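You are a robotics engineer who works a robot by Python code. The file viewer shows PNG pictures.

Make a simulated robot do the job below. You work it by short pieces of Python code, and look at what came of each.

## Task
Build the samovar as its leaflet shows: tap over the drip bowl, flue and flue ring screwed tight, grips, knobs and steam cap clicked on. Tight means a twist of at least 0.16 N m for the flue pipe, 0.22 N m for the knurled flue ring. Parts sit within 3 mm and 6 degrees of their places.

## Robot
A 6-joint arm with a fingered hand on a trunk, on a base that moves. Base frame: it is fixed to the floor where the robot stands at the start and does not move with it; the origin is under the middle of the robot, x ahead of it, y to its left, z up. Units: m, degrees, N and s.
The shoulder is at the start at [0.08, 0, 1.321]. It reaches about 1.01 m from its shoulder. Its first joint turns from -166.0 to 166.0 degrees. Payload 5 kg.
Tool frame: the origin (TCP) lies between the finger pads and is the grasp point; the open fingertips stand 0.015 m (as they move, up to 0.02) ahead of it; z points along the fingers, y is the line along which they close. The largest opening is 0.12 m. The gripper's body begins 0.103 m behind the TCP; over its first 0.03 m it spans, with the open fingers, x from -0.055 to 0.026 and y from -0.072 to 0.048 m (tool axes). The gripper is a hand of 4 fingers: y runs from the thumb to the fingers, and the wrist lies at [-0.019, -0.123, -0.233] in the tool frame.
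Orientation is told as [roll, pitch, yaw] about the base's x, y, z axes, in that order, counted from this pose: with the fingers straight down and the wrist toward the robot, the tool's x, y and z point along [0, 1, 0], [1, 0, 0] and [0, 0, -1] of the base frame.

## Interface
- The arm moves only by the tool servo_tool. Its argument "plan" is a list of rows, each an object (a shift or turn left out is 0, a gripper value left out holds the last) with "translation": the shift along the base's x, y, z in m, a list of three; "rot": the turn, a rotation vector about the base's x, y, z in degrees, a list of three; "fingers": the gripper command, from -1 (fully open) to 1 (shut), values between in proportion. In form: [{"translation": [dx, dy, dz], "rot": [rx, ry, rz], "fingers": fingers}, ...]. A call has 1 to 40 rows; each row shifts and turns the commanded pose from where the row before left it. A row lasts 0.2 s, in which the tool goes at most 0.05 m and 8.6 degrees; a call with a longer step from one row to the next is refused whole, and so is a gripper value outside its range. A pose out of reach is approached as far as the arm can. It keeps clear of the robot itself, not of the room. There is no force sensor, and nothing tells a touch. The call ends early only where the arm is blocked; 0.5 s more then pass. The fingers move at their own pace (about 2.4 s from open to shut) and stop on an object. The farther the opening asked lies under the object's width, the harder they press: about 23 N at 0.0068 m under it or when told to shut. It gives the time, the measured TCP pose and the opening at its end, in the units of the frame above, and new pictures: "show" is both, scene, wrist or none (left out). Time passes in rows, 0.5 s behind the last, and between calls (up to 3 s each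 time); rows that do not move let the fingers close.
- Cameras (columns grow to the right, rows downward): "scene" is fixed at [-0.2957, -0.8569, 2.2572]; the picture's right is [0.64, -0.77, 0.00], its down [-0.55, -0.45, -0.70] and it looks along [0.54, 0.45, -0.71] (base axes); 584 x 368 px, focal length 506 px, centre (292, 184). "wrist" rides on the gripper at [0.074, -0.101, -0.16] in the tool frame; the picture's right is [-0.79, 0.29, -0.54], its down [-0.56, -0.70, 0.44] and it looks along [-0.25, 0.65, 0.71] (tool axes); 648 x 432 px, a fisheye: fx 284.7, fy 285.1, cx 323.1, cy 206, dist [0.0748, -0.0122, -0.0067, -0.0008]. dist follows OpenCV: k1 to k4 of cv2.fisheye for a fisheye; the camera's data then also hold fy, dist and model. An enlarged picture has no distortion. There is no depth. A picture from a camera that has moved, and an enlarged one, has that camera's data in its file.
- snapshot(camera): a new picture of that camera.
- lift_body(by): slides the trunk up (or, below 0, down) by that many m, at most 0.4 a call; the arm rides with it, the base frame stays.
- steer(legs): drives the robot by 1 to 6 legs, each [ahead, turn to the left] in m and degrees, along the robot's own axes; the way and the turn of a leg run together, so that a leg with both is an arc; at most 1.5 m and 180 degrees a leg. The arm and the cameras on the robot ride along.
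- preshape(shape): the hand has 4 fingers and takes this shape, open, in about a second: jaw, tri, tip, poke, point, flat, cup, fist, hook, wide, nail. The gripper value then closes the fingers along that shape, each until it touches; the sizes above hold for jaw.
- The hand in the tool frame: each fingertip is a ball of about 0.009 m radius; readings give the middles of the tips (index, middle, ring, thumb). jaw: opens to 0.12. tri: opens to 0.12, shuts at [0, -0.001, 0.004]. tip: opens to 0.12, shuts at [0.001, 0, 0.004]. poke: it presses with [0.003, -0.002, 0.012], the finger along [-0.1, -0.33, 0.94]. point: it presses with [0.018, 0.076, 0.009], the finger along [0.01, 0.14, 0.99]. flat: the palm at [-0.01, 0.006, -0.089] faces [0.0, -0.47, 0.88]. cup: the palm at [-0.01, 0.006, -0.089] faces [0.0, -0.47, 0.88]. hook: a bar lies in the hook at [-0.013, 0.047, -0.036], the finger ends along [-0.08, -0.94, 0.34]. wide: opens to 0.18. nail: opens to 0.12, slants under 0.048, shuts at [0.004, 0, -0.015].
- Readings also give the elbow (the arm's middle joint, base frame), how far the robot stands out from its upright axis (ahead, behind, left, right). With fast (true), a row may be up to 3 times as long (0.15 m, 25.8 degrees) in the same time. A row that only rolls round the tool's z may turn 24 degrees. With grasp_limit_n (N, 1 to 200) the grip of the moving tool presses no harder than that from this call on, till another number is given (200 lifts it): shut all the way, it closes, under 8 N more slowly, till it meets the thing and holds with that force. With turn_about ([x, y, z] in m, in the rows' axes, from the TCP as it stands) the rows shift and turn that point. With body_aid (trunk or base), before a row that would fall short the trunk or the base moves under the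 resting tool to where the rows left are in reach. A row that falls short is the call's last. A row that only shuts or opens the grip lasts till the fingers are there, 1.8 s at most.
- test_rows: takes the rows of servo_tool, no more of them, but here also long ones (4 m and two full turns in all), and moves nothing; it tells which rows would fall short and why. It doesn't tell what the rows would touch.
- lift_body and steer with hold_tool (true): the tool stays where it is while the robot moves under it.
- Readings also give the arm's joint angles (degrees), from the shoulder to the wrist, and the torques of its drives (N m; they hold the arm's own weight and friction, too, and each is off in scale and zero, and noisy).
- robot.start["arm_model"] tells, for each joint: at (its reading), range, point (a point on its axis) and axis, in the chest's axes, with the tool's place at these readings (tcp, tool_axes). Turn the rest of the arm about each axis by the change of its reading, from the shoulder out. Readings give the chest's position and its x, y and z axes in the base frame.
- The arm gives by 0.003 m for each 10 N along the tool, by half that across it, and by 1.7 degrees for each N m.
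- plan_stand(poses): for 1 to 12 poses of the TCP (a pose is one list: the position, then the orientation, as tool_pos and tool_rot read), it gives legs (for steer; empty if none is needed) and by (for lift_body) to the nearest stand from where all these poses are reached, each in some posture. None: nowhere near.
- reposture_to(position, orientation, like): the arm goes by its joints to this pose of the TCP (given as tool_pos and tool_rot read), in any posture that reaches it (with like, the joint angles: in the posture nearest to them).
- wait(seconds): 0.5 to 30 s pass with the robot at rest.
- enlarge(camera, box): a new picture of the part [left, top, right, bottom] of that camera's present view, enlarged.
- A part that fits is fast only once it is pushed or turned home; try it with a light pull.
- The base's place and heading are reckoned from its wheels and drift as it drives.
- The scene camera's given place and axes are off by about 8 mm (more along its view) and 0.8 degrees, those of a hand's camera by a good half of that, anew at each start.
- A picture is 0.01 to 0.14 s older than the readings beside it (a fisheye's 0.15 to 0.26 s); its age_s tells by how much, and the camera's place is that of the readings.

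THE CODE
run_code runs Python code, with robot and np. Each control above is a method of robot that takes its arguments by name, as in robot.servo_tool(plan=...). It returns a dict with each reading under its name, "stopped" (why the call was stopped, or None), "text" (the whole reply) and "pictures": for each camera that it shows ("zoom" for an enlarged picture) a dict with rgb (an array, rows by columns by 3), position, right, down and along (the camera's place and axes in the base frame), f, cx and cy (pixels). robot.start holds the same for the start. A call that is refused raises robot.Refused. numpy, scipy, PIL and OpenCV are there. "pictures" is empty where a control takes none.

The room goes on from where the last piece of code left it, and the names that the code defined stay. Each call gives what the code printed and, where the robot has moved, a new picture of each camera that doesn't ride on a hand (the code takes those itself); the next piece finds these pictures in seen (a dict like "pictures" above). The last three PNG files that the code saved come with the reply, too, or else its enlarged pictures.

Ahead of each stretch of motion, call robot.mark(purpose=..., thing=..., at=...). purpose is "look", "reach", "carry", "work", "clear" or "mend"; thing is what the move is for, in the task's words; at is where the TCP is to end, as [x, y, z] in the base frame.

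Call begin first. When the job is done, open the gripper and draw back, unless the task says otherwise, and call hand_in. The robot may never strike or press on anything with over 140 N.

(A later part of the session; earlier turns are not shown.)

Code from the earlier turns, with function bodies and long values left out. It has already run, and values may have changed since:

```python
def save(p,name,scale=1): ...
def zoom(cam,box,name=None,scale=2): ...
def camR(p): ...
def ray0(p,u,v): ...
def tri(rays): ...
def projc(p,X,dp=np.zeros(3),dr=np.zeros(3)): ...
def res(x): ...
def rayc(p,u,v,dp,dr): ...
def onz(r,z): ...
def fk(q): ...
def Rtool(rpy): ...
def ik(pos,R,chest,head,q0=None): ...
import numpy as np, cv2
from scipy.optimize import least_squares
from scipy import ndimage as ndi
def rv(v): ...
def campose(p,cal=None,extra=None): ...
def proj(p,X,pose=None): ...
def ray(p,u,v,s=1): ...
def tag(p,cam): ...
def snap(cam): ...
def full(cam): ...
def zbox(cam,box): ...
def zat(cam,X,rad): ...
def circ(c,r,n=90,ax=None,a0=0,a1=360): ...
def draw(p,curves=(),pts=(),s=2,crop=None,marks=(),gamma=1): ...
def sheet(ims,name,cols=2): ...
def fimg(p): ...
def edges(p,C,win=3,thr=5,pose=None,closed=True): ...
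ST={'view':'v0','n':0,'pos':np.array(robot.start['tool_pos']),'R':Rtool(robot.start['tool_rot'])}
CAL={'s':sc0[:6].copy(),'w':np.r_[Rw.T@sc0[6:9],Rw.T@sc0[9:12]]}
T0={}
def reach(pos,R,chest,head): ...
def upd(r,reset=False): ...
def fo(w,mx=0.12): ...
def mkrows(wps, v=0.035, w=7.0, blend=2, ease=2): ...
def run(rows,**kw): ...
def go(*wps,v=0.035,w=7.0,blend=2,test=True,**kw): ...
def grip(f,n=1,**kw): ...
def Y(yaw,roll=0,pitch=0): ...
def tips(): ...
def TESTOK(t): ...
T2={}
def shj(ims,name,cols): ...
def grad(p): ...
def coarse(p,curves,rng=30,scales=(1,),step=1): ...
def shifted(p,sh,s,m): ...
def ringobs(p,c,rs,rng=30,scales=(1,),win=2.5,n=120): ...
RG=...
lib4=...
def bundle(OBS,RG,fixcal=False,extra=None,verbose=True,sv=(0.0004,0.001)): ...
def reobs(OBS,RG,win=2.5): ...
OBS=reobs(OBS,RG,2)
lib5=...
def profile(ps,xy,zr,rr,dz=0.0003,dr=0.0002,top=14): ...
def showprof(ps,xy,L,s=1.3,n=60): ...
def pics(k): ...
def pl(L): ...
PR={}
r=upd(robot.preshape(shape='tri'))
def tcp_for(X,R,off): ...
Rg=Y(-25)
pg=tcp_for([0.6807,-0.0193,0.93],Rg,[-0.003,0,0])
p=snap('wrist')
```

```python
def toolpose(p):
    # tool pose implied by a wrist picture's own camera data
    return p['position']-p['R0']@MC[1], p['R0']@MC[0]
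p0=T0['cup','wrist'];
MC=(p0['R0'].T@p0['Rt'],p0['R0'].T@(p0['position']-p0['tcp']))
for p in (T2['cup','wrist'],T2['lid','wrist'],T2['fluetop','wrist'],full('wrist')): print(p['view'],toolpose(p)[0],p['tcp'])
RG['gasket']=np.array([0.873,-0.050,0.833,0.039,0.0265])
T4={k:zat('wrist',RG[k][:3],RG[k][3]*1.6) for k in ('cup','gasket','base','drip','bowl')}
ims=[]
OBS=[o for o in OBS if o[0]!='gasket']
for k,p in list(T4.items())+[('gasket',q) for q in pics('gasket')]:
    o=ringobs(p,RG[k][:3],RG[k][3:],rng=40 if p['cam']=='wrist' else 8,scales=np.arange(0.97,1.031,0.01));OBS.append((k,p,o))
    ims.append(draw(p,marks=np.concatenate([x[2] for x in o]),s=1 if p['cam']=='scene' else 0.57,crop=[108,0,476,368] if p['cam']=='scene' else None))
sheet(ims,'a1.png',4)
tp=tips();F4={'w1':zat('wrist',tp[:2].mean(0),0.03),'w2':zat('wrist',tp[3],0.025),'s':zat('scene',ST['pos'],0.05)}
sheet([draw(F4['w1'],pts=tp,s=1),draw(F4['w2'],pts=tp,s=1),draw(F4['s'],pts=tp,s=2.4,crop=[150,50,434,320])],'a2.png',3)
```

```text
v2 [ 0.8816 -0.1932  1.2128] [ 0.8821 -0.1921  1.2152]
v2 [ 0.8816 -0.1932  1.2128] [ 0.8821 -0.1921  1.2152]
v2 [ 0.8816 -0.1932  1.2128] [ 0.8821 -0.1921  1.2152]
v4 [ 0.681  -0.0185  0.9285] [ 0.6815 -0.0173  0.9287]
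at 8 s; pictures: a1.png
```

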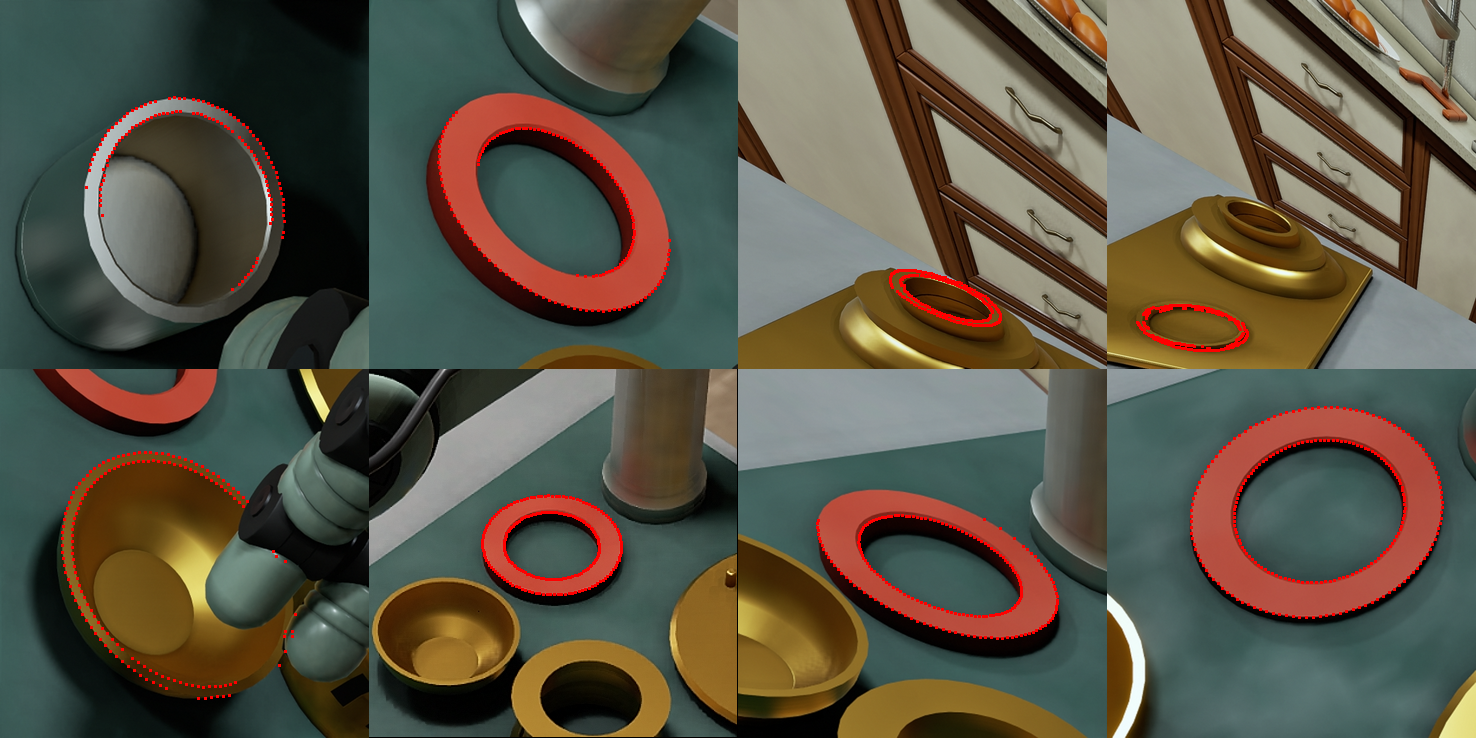

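```python
lib4=lib4.replace("(np.array([.004,.004,.0007,.001,.001,.006]) if v=='v0' else np.repeat(sv,3))","VSIG.get(v,np.repeat(sv,3))");exec(lib4)
VSIG={'v0':np.array([.005,.005,.0007,.001,.001,.006]),'v2':np.array([.0015,.002,.0015,.002,.002,.002])}
RG['gasket']=np.array([0.872,-0.051,0.835,0.039])
OBS=[(k,p,(o[:1] if k=='gasket' else o)) for k,p,o in OBS]
bundle(OBS,RG,verbose=False)
for w in (8,4,2):
    OBS=reobs(OBS,RG,w);bundle(OBS,RG,verbose=(w==2))
sheet([draw(F4['w1'],pts=tp,s=1),draw(F4['w2'],pts=tp,s=1),draw(F4['s'],pts=tp,s=2.3,crop=[150,50,434,320])],'a2.png',3)
```

```text
s [-1.9 -0.5 11. ] [-0.2  -0.13 -0.73] +- [4.1 4.3 3.6] [0.06 0.06 0.17]
w [-4.7  0.7 -0.2] [ 0.1  -0.32 -0.25] +- [2.  2.  2.3] [0.11 0.09 0.13]
v0 [ 2.5 -1.7 -1.2] [0.03 0.   0.12] +- [1.5 1.5 0.5] [0.04 0.04 0.06]
v2 [-1.  -1.2  0.1] [-0.05  0.02  0.07] +- [1.3 1.6 0.7] [0.06 0.07 0.06]
v4 [0.1 0.1 0.3] [-0.02 -0.   -0.01] +- [0.4 0.4 0.4] [0.04 0.05 0.05]
cup [ 0.6777 -0.0184  0.8556  0.02    0.0174] +- [1.8 1.7 2.9]
bowl [ 0.7672 -0.0554  0.8515  0.0402  0.0371] +- [1.8 1.6 2.9]
gasket [ 0.8733 -0.0489  0.8304  0.0392] +- [1.8 1.7 3. ]
neck [ 0.7692 -0.151   0.8617  0.0422  0.0269] +- [1.8 1.7 2.9]
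strainer [ 0.6671 -0.1914  0.8679  0.0301  0.0235] +- [1.9 1.7 2.9]
crown [ 0.7549 -0.2709  0.8619  0.0462  0.0412] +- [1.9 1.8 3. ]
drip [0.8147 0.2889 0.8282 0.024  0.0239] +- [2.  1.8 3. ]
base [0.9473 0.2908 0.8704 0.026  0.0215] +- [2.  1.9 3. ]
body [ 0.8704 -0.4166  0.9735  0.0722  0.0681] +- [2.3 2.  2.9]
teapot [ 0.6587 -0.4114  0.8969  0.0301  0.0265] +- [2.2 2.  3. ]
fluetop [ 0.9544 -0.0612  1.0665  0.0248  0.0224] +- [1.9 1.7 2.9]
[('cup', 'scene', 240, 0.18), ('cup', 'v0', 240, 0.19), ('cup', 'v2', 240, 0.21), ('bowl', 'scene', 240, 0.09), ('bowl', 'v0', 239, 0.13), ('bowl', 'v2', 240, 0.2), ('neck', 'scene', 240, 0.08), ('neck', 'v0', 240, 0.14), ('neck', 'v2', 240, 0.11), ('strainer', 'scene', 240, 0.17), ('strainer', 'v0', 240, 0.32), ('strainer', 'v2', 240, 0.24), ('crown', 'scene', 237, 0.09), ('crown', 'v0', 234, 0.22), ('crown', 'v2', 238, 0.15), ('drip', 'scene', 236, 0.44), ('drip', 'v0', 231, 0.6), ('drip', 'v2', 118, 0.67), ('base', 'scene', 222, 0.21), ('base', 'v0', 114, 0.27), ('base', 'v2', 177, 0.16), ('body', 'scene', 240, 0.08), ('body', 'v0', 240, 0.19), ('teapot', 'scene', 240, 0.07), ('teapot', 'v0', 239, 0.09), ('fluetop', 'scene', 239, 0.12), ('fluetop', 'v2', 240, 0.31), ('cup', 'v4', 236, 0.37), ('gasket', 'v4', 120, 0.15), ('base', 'v4', 236, 0.21), ('drip', 'v4', 202, 0.42), ('bowl', 'v4', 197, 0.25), ('gasket', 'scene', 120, 0.07), ('gasket', 'v0', 120, 0.12), ('gasket', 'v2', 120, 0.2)]
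at 8 s; pictures: a2.png
```

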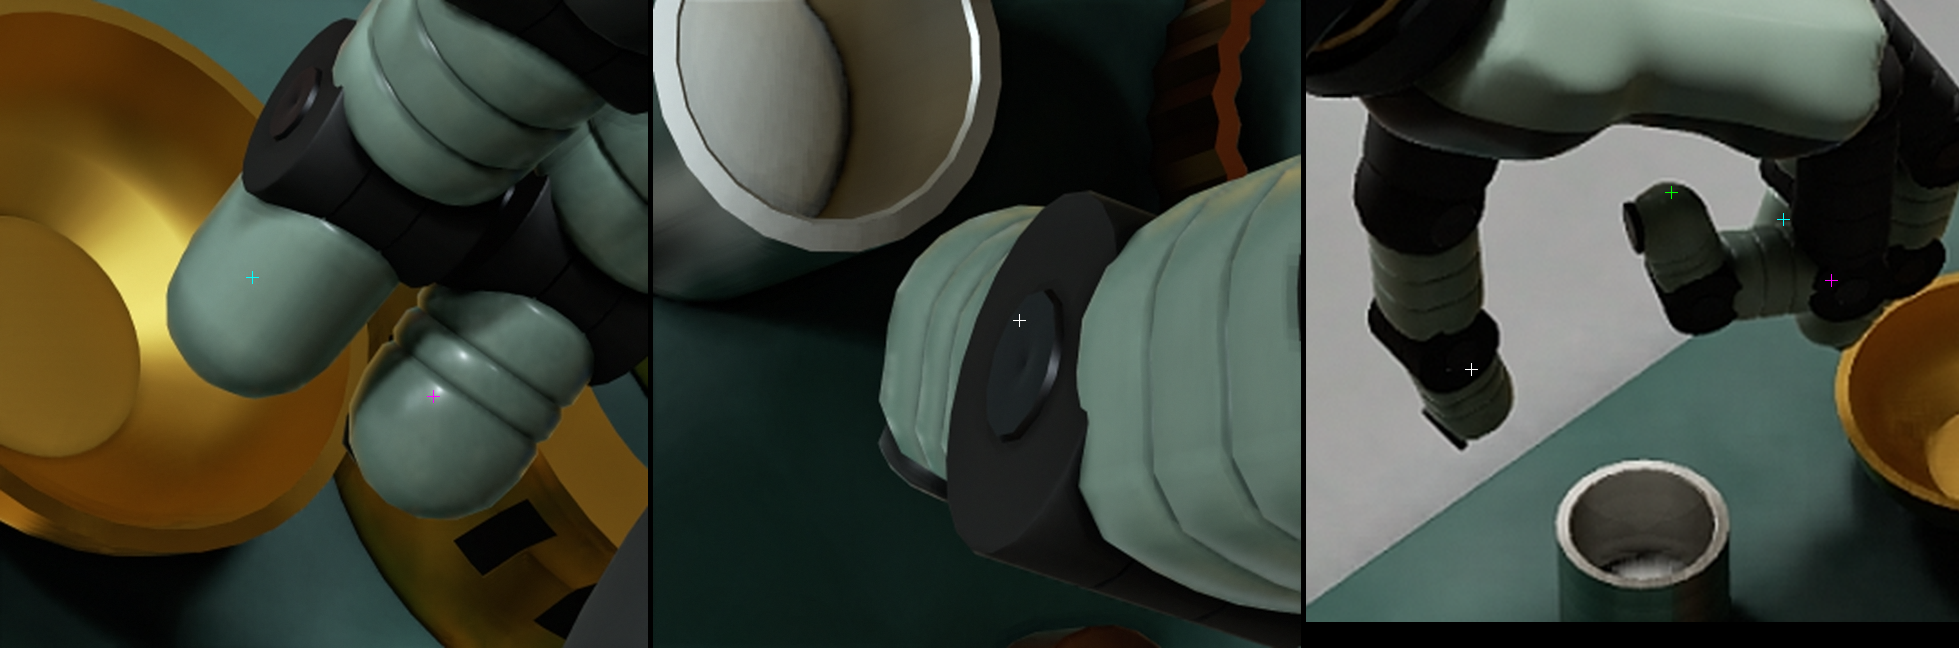

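```python
PT=[(F4['w1'],tp[0],(252,312)),(F4['w1'],tp[1],(436,433)),(F4['s'],tp[3],((1472-1306)/2.3+150,398/2.3+50)),(F4['s'],tp[1],((1835-1306)/2.3+150,306/2.3+50)),(F4['s'],tp[2],((1676-1306)/2.3+150,222/2.3+50))]
def tipx(cal,g):
    out=[]
    for p,X,uv in PT:
        ps=campose(p,cal,extra=np.zeros(6));d=(X-ps[1])@ps[0][:,2]
        out.append((proj(p,X,ps)-uv)*d/p['f']/0.0012)
    return np.concatenate(out)
print(F4['w1']['f']*0.009/((tp[0]-campose(F4['w1'])[1])@campose(F4['w1'])[0][:,2]))
OBS=[o for o in OBS if o[0]!='drip']
bundle(OBS,RG,extra=tipx);print(tipx(CAL,RG)*1.2)
```

```text
96.07995669539297
s [ 1.8  4.9 12. ] [-0.19 -0.14 -0.77] +- [3.5 3.6 3.2] [0.06 0.06 0.16]
w [-4.4 -3.3 -3.1] [ 0.13 -0.31 -0.22] +- [0.8 0.7 1.1] [0.11 0.09 0.13]
v0 [ 3.7 -0.7 -1.3] [0.02 0.03 0.07] +- [1.4 1.2 0.5] [0.04 0.05 0.06]
v2 [ 0.5 -1.5 -0. ] [-0.06  0.    0.01] +- [0.9 1.  0.7] [0.06 0.07 0.06]
v4 [0.1 0.1 0.6] [-0.02 -0.03  0.01] +- [0.4 0.4 0.4] [0.04 0.05 0.05]
cup [ 0.6798 -0.0158  0.8607  0.02    0.0173] +- [0.7 0.6 1. ]
bowl [ 0.769  -0.0528  0.8566  0.0401  0.037 ] +- [0.8 0.6 1. ]
gasket [ 0.8749 -0.0463  0.8356  0.0391] +- [0.9 0.8 1. ]
neck [ 0.7709 -0.1481  0.8668  0.0421  0.0268] +- [0.8 0.7 1. ]
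strainer [ 0.669  -0.1883  0.873   0.03    0.0234] +- [0.8 0.7 1. ]
crown [ 0.7564 -0.2677  0.8671  0.0461  0.0411] +- [1.  0.8 1. ]
base [0.9492 0.2928 0.8753 0.0259 0.0214] +- [1.4 1.2 1.1]
body [ 0.8716 -0.4131  0.9782  0.072   0.0679] +- [1.5 1.2 1.1]
teapot [ 0.6605 -0.4077  0.9018  0.0301  0.0265] +- [1.4 1.1 1.2]
fluetop [ 0.9556 -0.0589  1.0713  0.0247  0.0224] +- [1.1 1.  1.2]
[('cup', 'scene', 240, 0.18), ('cup', 'v0', 240, 0.18), ('cup', 'v2', 240, 0.19), ('bowl', 'scene', 240, 0.1), ('bowl', 'v0', 239, 0.13), ('bowl', 'v2', 240, 0.19), ('neck', 'scene', 240, 0.08), ('neck', 'v0', 240, 0.14), ('neck', 'v2', 240, 0.11), ('strainer', 'scene', 240, 0.17), ('strainer', 'v0', 240, 0.3), ('strainer', 'v2', 240, 0.23), ('crown', 'scene', 237, 0.09), ('crown', 'v0', 234, 0.22), ('crown', 'v2', 238, 0.16), ('base', 'scene', 222, 0.13), ('base', 'v0', 114, 0.21), ('base', 'v2', 177, 0.15), ('body', 'scene', 240, 0.08), ('body', 'v0', 240, 0.17), ('teapot', 'scene', 240, 0.07), ('teapot', 'v0', 239, 0.08), ('fluetop', 'scene', 239, 0.1), ('fluetop', 'v2', 240, 0.3), ('cup', 'v4', 236, 0.37), ('gasket', 'v4', 120, 0.15), ('base', 'v4', 236, 0.19), ('bowl', 'v4', 197, 0.27), ('gasket', 'scene', 120, 0.07), ('gasket', 'v0', 120, 0.12), ('gasket', 'v2', 120, 0.26)]
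[-0.1812  0.5797 -0.6878  0.1221  0.572  -0.7962 -0.0396 -0.3408 -0.2081 -1.0608]
at 8 s; pictures: none, as the robot has not moved
```

```python
CAL0={k:v.copy() for k,v in CAL.items()}
pg=np.array([0.680,-0.0156,0.8605])
robot.mark(purpose='reach',thing='steel fire cup',at=pg.tolist())
go((pg+[0,0,0.02],Rg),(pg,Rg,None,0.012),v=0.025)
r=grip(1,grasp_limit_n=12);print(r['fingertips'])
pc=zat('wrist',ST['pos'],0.04);ps_=zat('scene',ST['pos'],0.05)
sheet([draw(pc,[circ(RG['cup'][:3],0.02)],pts=tips(),s=1.2),draw(ps_,[circ(RG['cup'][:3],0.02)],pts=tips(),s=2.1,crop=[108,0,476,368])],'a1.png')
```

```text
[v5] t=10.1 pos [0.6783, -0.018, 0.8606] rot [0.0, -0.1, -24.8] open 0.0659 | dev mm [-1.7 -2.4  0.1] deg [-0.  -0.1  0.2] | q [37.3, -11.9, 0.0, 122.3, -7.6, -74.1, 11.8] tq [-0.05, 5.98, -1.19, 11.34, 0.12, 1.58, -0.13]  
[v6] t=13.6 pos [0.6777, -0.0179, 0.8613] rot [0.0, -0.1, -24.7] open 0.0002 | dev mm [-2.3 -2.3  0.8] deg [-0.  -0.1  0.3] | q [37.2, -12.0, 0.0, 122.5, -7.7, -74.2, 11.9] tq [-0.61, 5.24, 0.0, 11.76, -0.17, 1.65, -0.01]  
[[0.0107, 0.005, 0.0032], [-0.0123, 0.0037, 0.0034], [-0.0336, -0.0073, -0.0742], [0.0002, -0.0093, 0.0026]]
at 14 s; pictures: scene, a1.png
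```

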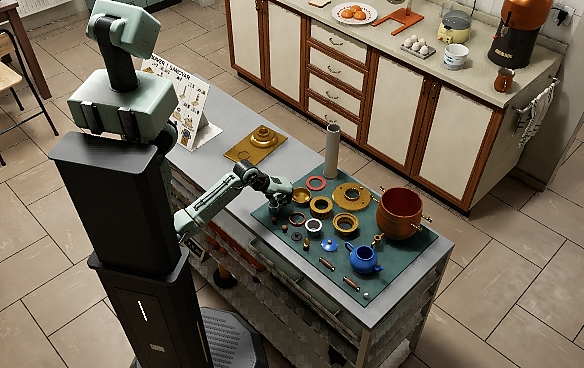

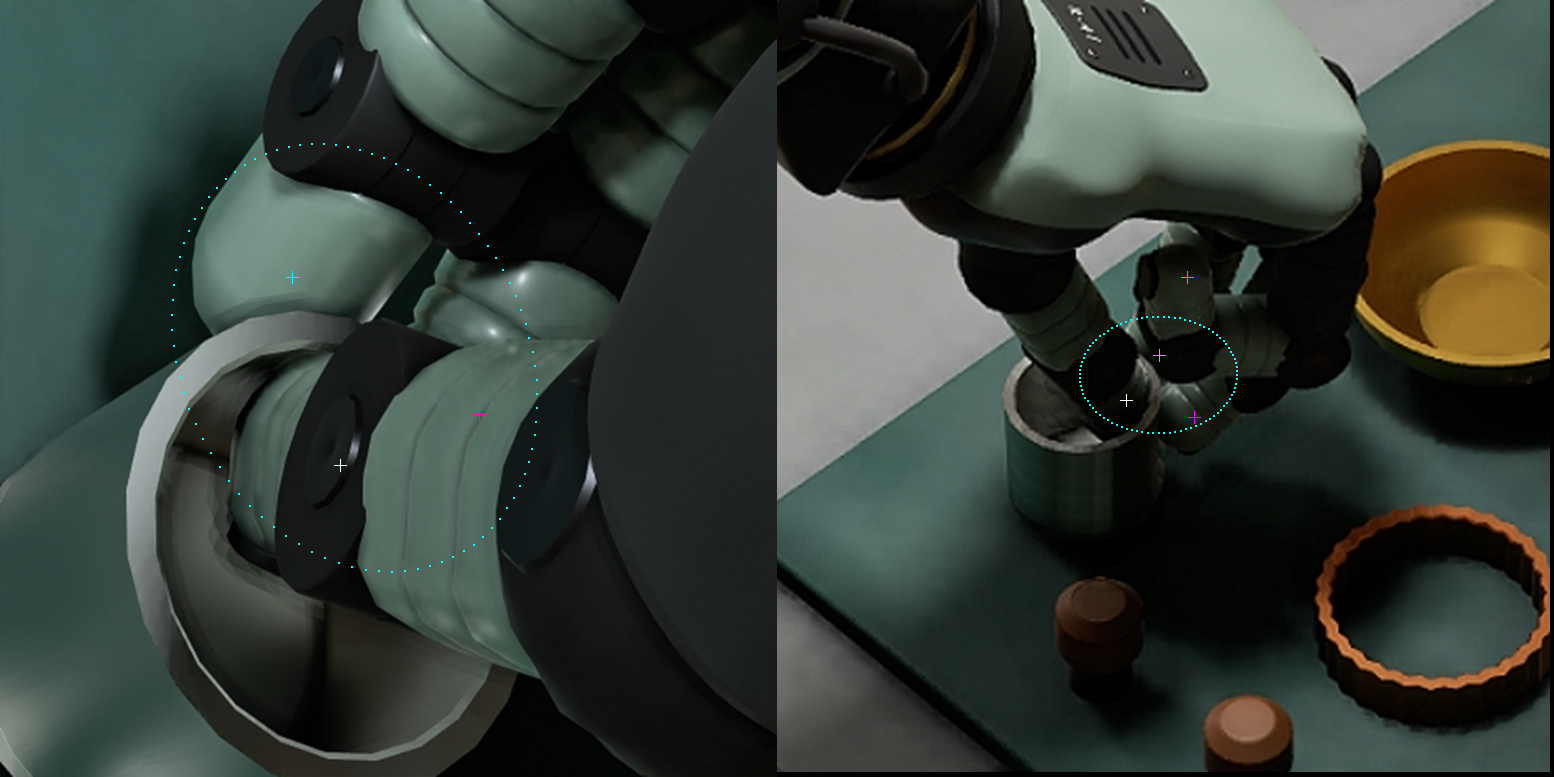

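```python
lib6=r'''
def axR(t): return rv([t[0],t[1],0])
def fitpart(ps,c,circles,tilt=(0,0),rng=0,wins=(6,3,2),free=(1,1,1,1,1),prior=(0.02,0.02,0.02,0.3,0.3),n=120,show=None,s=1.1,thr=5):
    # circles: (dz,r[,a0,a1]) about the point c; returns centre, tilt (rotvec x,y)
    x0=np.r_[c,tilt].astype(float);x=x0.copy();pri=np.where(free,prior,1e-6)
    U=[circ([0,0,k[0]],k[1],n,None,*(k[2:4] if len(k)>2 else (0,360))) for k in circles]
    for it,w in enumerate(wins):
        ob=[]
        for p in ps:
            Cs=[x[:3]+u@axR(x[3:]).T for u in U];q=p
            if rng and it==0:
                b=coarse(p,[C[::2] for C in Cs],int(rng*p['f']/((x[:3]-campose(p)[1])@campose(p)[0][:,2]))+1,(0.98,1,1.02));q=shifted(p,*b[1:])
            for u,C,k in zip(U,Cs,circles):
                ok,uv,nn=edges(q,C,w if p['cam']=='wrist' else max(w/2,1.5),thr,closed=len(k)==2);ob.append((p,campose(p),u[ok],uv[ok],nn[ok]))
        def raw(x): return [((proj(p,x[:3]+u@axR(x[3:]).T,pose)-uv)*nn).sum(1) for p,pose,u,uv,nn in ob]
        def f(x):
            out=[]
            for r,o in zip(raw(x),ob):
                z=r/((0.5 if o[0]['cam']=='scene' else 0.8)*max(1,w/3));out.append(np.sign(z)*np.sqrt(2*np.log1p(z*z/2))*0.25)
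            return np.concatenate(out+[(x-x0)/pri])
        so=least_squares(f,x,x_scale=[1e-3]*3+[1e-2]*2);x=so.x
    sd=np.sqrt(np.diag(np.linalg.inv(so.jac.T@so.jac)))
    print('fit c',x[:3].round(4),'tilt',np.degrees(x[3:]).round(1),'+-',(sd[:3]*1e3).round(1),np.degrees(sd[3:]).round(1),[(o[0]['cam'][0],int((np.abs(r)<1).sum())) for r,o in zip(raw(x),ob)])
    if show: sheet([view(p,[x[:3]+u[::2]@axR(x[3:]).T for u in U],x[:3],s) for p in ps],show,2)
    return x[:3],x[3:]
def view(p,curves=(),c=None,s=1.1,pts=(),gamma=0.75,zs=1):
    if p['cam']=='wrist': return draw(p,curves,pts,s=s,gamma=gamma)
    sc=s*648/368*zs;im=draw(p,curves,pts,s=sc,gamma=gamma);u,v=(proj(p,c) if c is not None and zs>1 else np.array([292,184]))*sc;h=324*s
    return im.crop([int(u-h),int(v-h),int(u+h),int(v+h)])
def intool(X): return ST['R'].T@(np.array(X)-ST['pos'])
'''
open('lib6.py','w').write(lib6);exec(lib6)
X,e=tri([ray(pc,335,545,1.2),ray(ps_,(1082-777)/2.1+108,400/2.1)]);print(X,e)
c,t=fitpart([pc,ps_],X,[(0,0.02),(0,0.0174)],rng=0.003,show='a1.png',s=1.3);print(intool(c));print(tips())
```

```text
[ 0.6598 -0.0086  0.8641] [0.0009503360522331599, 0.0009503360522330322]
fit c [ 0.6605 -0.0083  0.8659] tilt [-0.8  0.9] +- [0.1 0.1 0.2] [0.4 0.4] [('w', 68), ('w', 80), ('s', 33), ('s', 39)]
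[ 0.0016 -0.0196 -0.0047]
[[ 0.6867 -0.0103  0.8581]
 [ 0.6759 -0.0306  0.8579]
 [ 0.6569 -0.0453  0.9355]
 [ 0.6693 -0.0138  0.8587]]
at 14 s; pictures: a1.png
```

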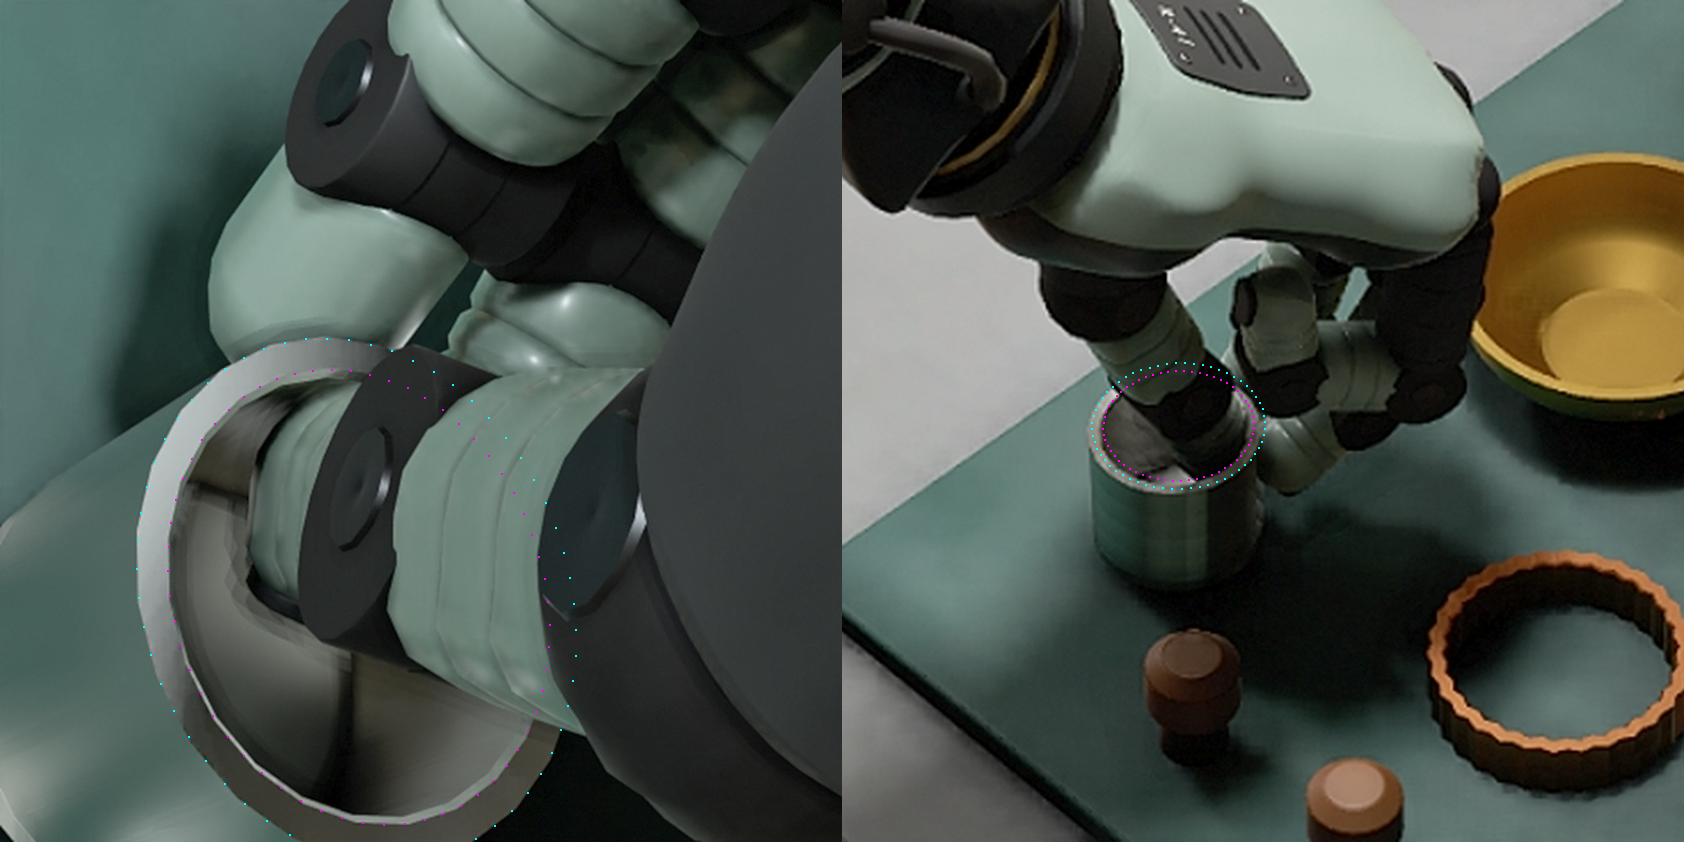

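```python
ST['cp']=ST['cp']+np.array([-0.0013,-0.0022,0.0])
off=intool(c);B=RG['base'][:3].copy()
Rp=Y(15);ph=tcp_for([B[0],B[1],0.922],Rp,off)
robot.mark(purpose='carry',thing='steel fire cup',at=(ph-[0,0,0.03]).tolist())
go((ST['cp']+[0,0,0.03],None,None,0.015),([0.70,0.01,0.95],Y(-20)),(ph+[-0.03,-0.03,0.035],Y(12)),(ph,Rp,None,0.02),v=0.04)
print(ST['r']['fingertips'])
X=ST['pos']+ST['R']@off
pc=zat('wrist',X-[0,0,0.02],0.065);ps_=zat('scene',X-[0,0,0.03],0.05)
BASEC=[(0,0.0259),(0,0.0215),(-0.012,0.044),(-0.044,0.062)]
cs=[circ(B+[0,0,z],r) for z,r in BASEC]+[circ(X,0.02)]
sheet([view(pc,cs,s=1.4),view(ps_,cs,X-[0,0,0.03],s=1.4,zs=1.4)],'a1.png')
```

```text
[v7] t=17.6 pos [0.97, 0.2958, 0.9174] rot [0.1, 0.0, 14.8] open 0.0002 | dev mm [ 1.5 -0.5  0.1] deg [ 0.1  0.  -0.2] | q [8.5, 34.1, 0.0, 70.5, -0.7, -67.7, 1.5] tq [-0.17, 23.85, -0.53, 11.66, 0.21, 1.71, 0.06]  
[[0.0107, 0.005, 0.0032], [-0.0113, 0.0041, 0.0043], [-0.0329, -0.0049, -0.0784], [0.0002, -0.0093, 0.0026]]
at 18 s; pictures: scene, a1.png
```

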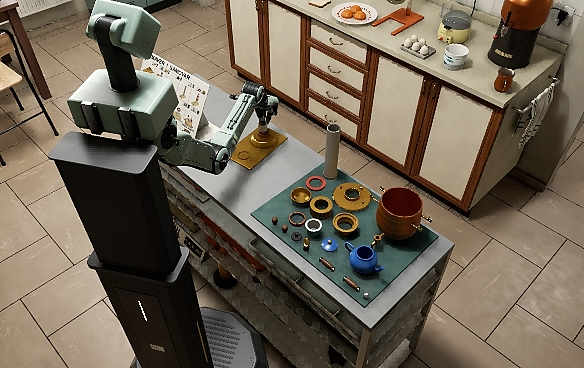

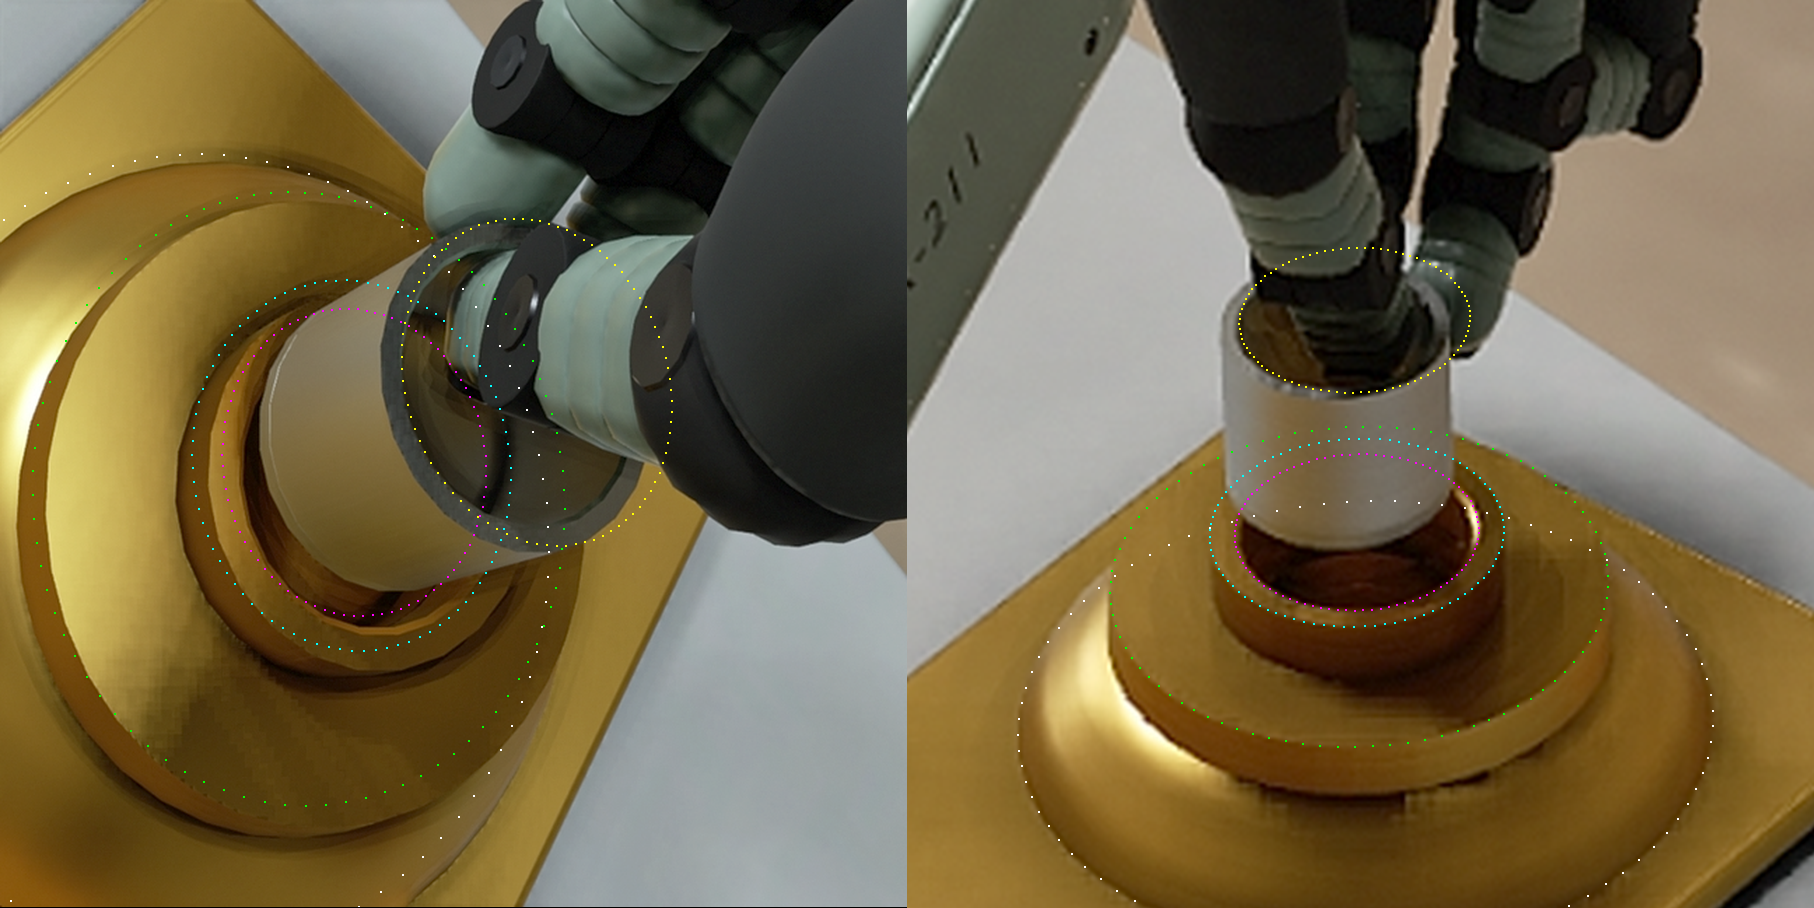

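```python
lib7=r'''
def locview(items,rng=0.006,wins=(6,3,2),prior=(0.003,0.002),thr=5,n=120):
    # items: (picture,[curves]) of one wrist view; fits that view's pose correction
    v=items[0][0]['view'];e=CAL.get(v,np.zeros(6)).copy();pri=np.repeat(prior,3)
    for it,w in enumerate(wins):
        CAL[v]=e;ob=[]
        for p,Cs in items:
            q=p
            if rng and it==0:
                R,c=campose(p);b=coarse(p,[C[::2] for C in Cs],int(rng*p['f']/((Cs[0].mean(0)-c)@R[:,2]))+1,(0.98,0.99,1,1.01,1.02));q=shifted(p,*b[1:])
            for C in Cs:
                ok,uv,nn=edges(q,C,w,thr,closed=np.linalg.norm(C[0]-C[-1])<1.5*np.linalg.norm(C[0]-C[1]));ob.append((p,C[ok],uv[ok],nn[ok]))
        def raw(e): return [((proj(p,C,campose(p,extra=e))-uv)*nn).sum(1) for p,C,uv,nn in ob]
        def f(e):
            z=np.concatenate(raw(e))/(0.8*max(1,w/3));return np.r_[np.sign(z)*np.sqrt(2*np.log1p(z*z/2))*0.25,e/pri]
        so=least_squares(f,e,x_scale=1e-3);e=so.x
    CAL[v]=e;sd=np.sqrt(np.diag(np.linalg.inv(so.jac.T@so.jac)))
    print('view',v,'mm',(e[:3]*1e3).round(1),'deg',np.degrees(e[3:]).round(2),'+-',(sd[:3]*1e3).round(1),[int((np.abs(r)<1).sum()) for r in raw(e)])
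    return e
'''
open('lib7.py','w').write(lib7);exec(lib7)
print(pl(profile(pics('base'),B[:2],(0.82,0.88),(0.018,0.066),dz=0.0002,dr=0.0001,top=10)))
```

```text
[(0.8754, 0.0217, 0.77), (0.8744, 0.0206, 0.74), (0.8632, 0.0439, 0.61), (0.8312, 0.0622, 0.55), (0.8752, 0.0259, 0.53), (0.853, 0.0448, 0.5), (0.8716, 0.0229, 0.47), (0.8632, 0.0259, 0.46), (0.8722, 0.0237, 0.45), (0.8734, 0.0225, 0.44)]
at 18 s; pictures: none, as the robot has not moved
```

```python
BASEC=[(0,0.0259),(0,0.0215),(-0.012,0.0439),(-0.044,0.062)]
def basecurves(sel=(0,1,2,3)): return [circ(B+[0,0,BASEC[i][0]],BASEC[i][1],120) for i in sel]
locview([(pc,basecurves())])
CUPC=[(0,0.02),(0,0.0174)]
X2,e=tri([ray(pc,515,388,1.4)]+[(campose(pc)[1]+[1e-9,0,0],ray(pc,515,388,1.4)[1])]) if 0 else (onz(ray(pc,515,388,1.4),0.9215),0)
print(X2)
c1,t1=fitpart([pc],X2,CUPC,rng=0.002)
c1,t1=fitpart([pc,ps_],c1,CUPC+[(-0.031,0.02)],t1,rng=0.002)
cs=basecurves()+[c1+circ([0,0,z],r)@axR(t1).T for z,r in CUPC+[(-0.031,0.02)]]
sheet([view(pc,cs,s=1.4),view(ps_,cs,X-[0,0,0.03],s=1.4,zs=1.4)],'a1.png');print(B,c1-B)
```

```text
view v7 mm [ 1.7  2.4 -4.3] deg [ 0.01  0.03 -0.  ] +- [0.1 0.1 0.3] [73, 64, 78, 33]
[0.9458 0.298  0.9215]
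fit c [0.9501 0.2964 0.9177] tilt [ 1.1 -0.5] +- [0.5 0.3 0.8] [0.8 1. ] [('w', 68), ('w', 52)]
fit c [0.9499 0.2965 0.918 ] tilt [0.2 0.5] +- [0.1 0.1 0.2] [0.3 0.3] [('w', 64), ('w', 51), ('w', 35), ('s', 75), ('s', 57), ('s', 36)]
[0.9492 0.2928 0.8753] [0.0007 0.0038 0.0427]
at 18 s; pictures: a1.png
```

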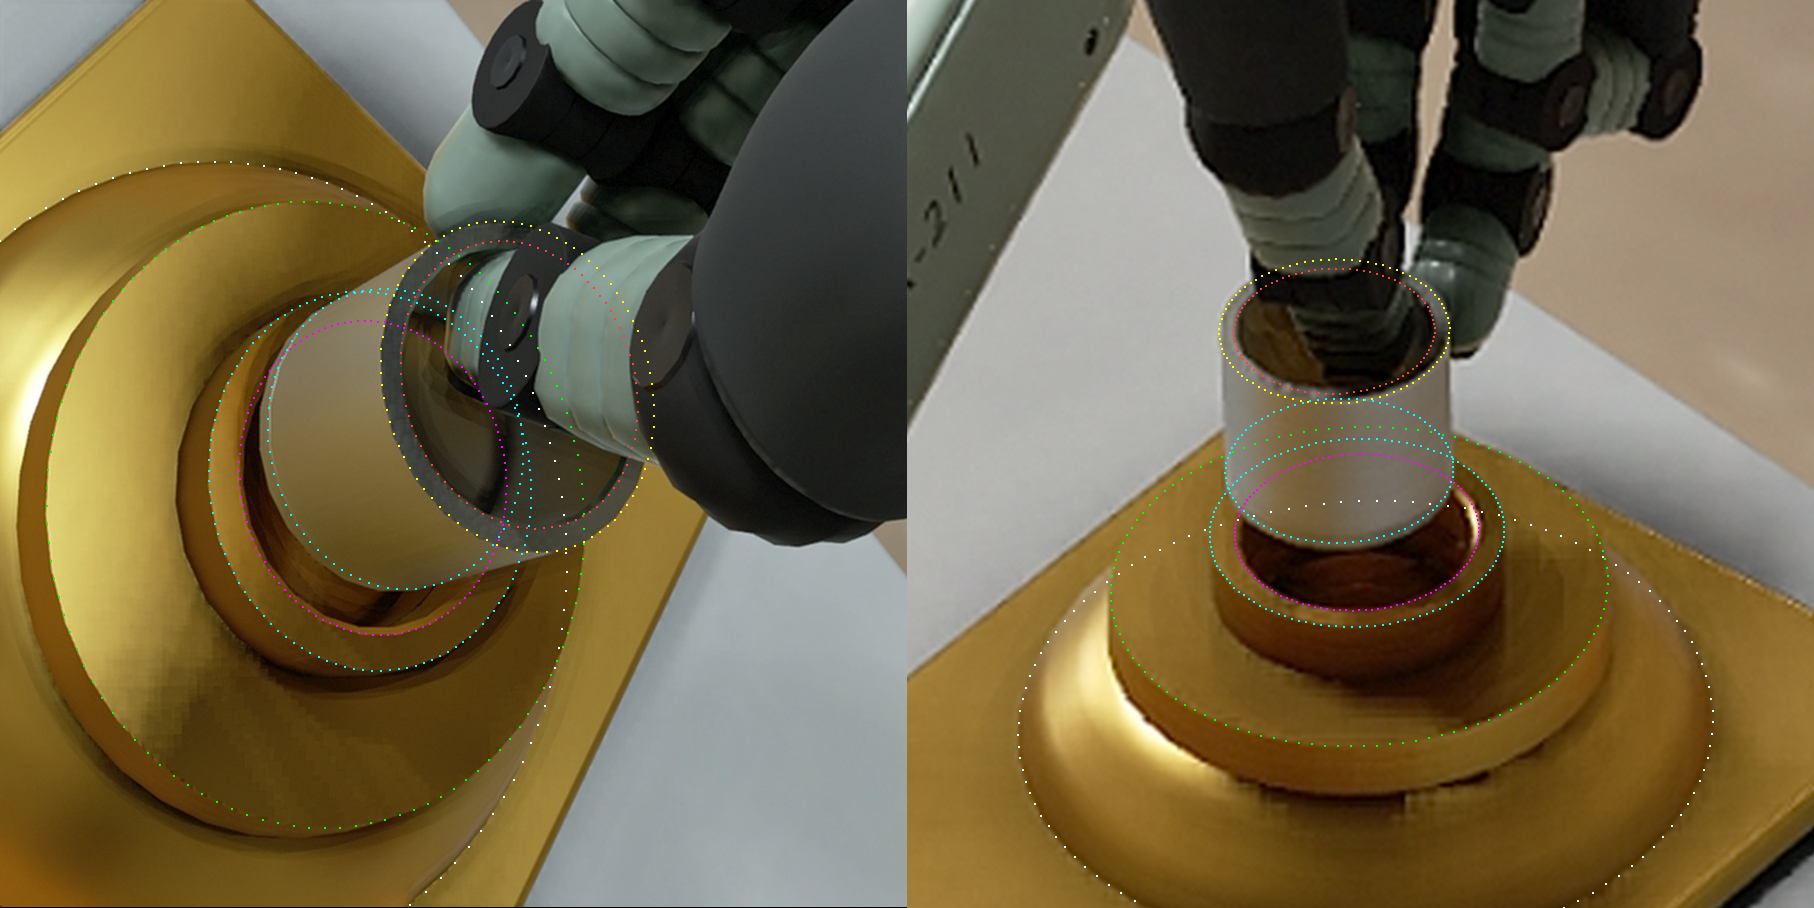

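```python
def wpose():
    e=CAL.get(ST['view'],np.zeros(6));return ST['pos']+e[:3],rv(e[3:])@ST['R']
def inhand(X): p,R=wpose();return R.T@(np.array(X)-p)
def fromhand(o): p,R=wpose();return p+R@o
def carry_e(): 
    v=ST['view']
    if v not in CAL: CAL[v]=CAL[[k for k in CAL if k[0]=='v'][-1]].copy()
def rel(d,R=None,f=None,v=0.01,**kw): return go((ST['cp']+np.array(d),R,f),v=v,**kw)
def measure(off,circles,lm,rad=0.065,dz=-0.02,tilt=(0,0),zs=1.4,scene=True,rng=0.003,**kw):
    carry_e();X=fromhand(off)
    pc=zat('wrist',X+[0,0,dz],rad);ps_=zat('scene',X+[0,0,dz],0.05);ST['pc']=pc;ST['ps']=ps_
    if lm: locview([(pc,lm)])
    c,t=fitpart([pc,ps_] if scene else [pc],fromhand(off),circles,tilt,rng=rng,**kw)
    cs=list(lm)+[c+circ([0,0,k[0]],k[1])@axR(t).T for k in circles]
    sheet([view(pc,cs,s=1.3),view(ps_,cs,X+[0,0,dz],s=1.3,zs=zs)],'a1.png');print('in hand',inhand(c))
    return c,t
off=inhand(c1);print(off)
rel([-0.0007,-0.0038,-0.008])
c1,t1=measure(off,CUPC+[(-0.0305,0.02)],basecurves());print(c1-B)
```

```text
[ 0.004  -0.0216 -0.0048]
[v8] t=18.7 pos [0.9673, 0.2916, 0.9097] rot [0.2, 0.0, 14.8] open 0.0002 | dev mm [-0.5 -0.9  0.4] deg [ 0.2  0.1 -0.2] | q [8.8, 33.5, 0.0, 70.2, -0.5, -66.7, 1.2] tq [-1.06, 23.65, -0.93, 11.62, 0.2, 1.76, 0.03]  
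view v8 mm [ 1.3  2.5 -3.8] deg [ 0.02  0.   -0.  ] +- [0.1 0.1 0.3] [72, 61, 72, 41]
fit c [0.9491 0.2927 0.9108] tilt [1.2 0.7] +- [0.1 0.1 0.1] [0.2 0.3] [('w', 75), ('w', 55), ('w', 48), ('s', 85), ('s', 83), ('s', 71)]
in hand [ 0.0037 -0.0192 -0.0049]
[-0.     -0.0001  0.0355]
at 19 s; pictures: scene, a1.png
```

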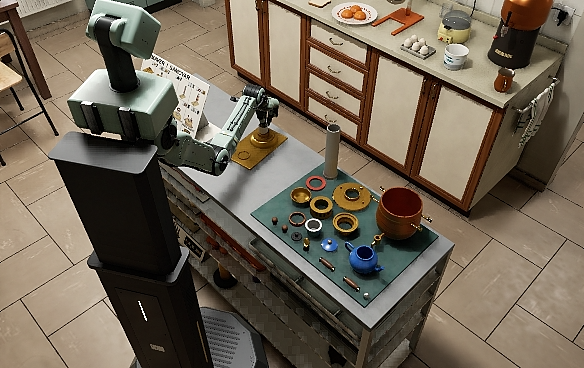

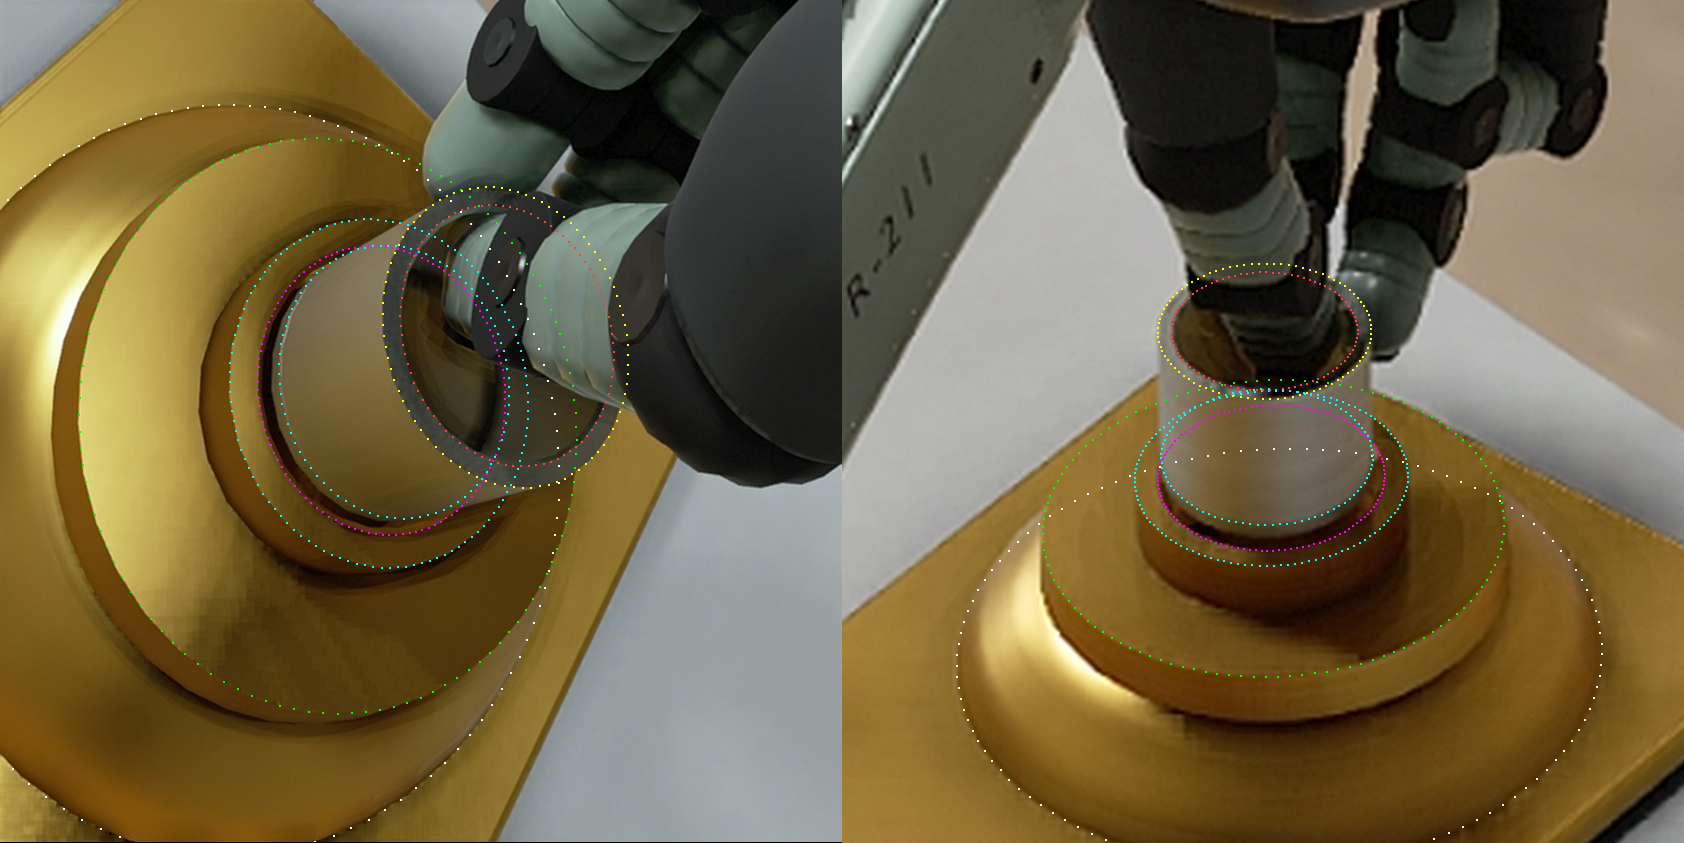

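```python
def wpose():
    p,R=toolpose(full('wrist'));e=CAL.get(ST['view'],np.zeros(6));return p+e[:3],rv(e[3:])@R
off=inhand(c1);print(off)
rel([0,0,-0.0175],v=0.005)
c1,t1=measure(off,CUPC,basecurves());print(c1-B)
```

```text
[ 0.0028 -0.0197 -0.0052]
[v9] t=20.1 pos [0.9679, 0.2917, 0.8926] rot [0.1, -0.1, 14.8] open 0.0002 | dev mm [ 0.1 -0.8  0.8] deg [ 0.1 -0.1 -0.2] | q [8.8, 33.2, 0.0, 67.8, -0.5, -63.9, 1.2] tq [-0.66, 22.86, -1.47, 11.39, 0.21, 1.43, 0.03]  
view v9 mm [ 2.   2.3 -3.3] deg [ 0.01  0.03 -0.  ] +- [0.1 0.1 0.3] [65, 61, 72, 32]
fit c [0.9489 0.2928 0.8929] tilt [0.7 0.9] +- [0.1 0.1 0.2] [0.5 0.5] [('w', 77), ('w', 70), ('s', 97), ('s', 94)]
in hand [ 0.0028 -0.0198 -0.0049]
[-0.0002 -0.      0.0176]
at 20 s; pictures: scene, a1.png
```

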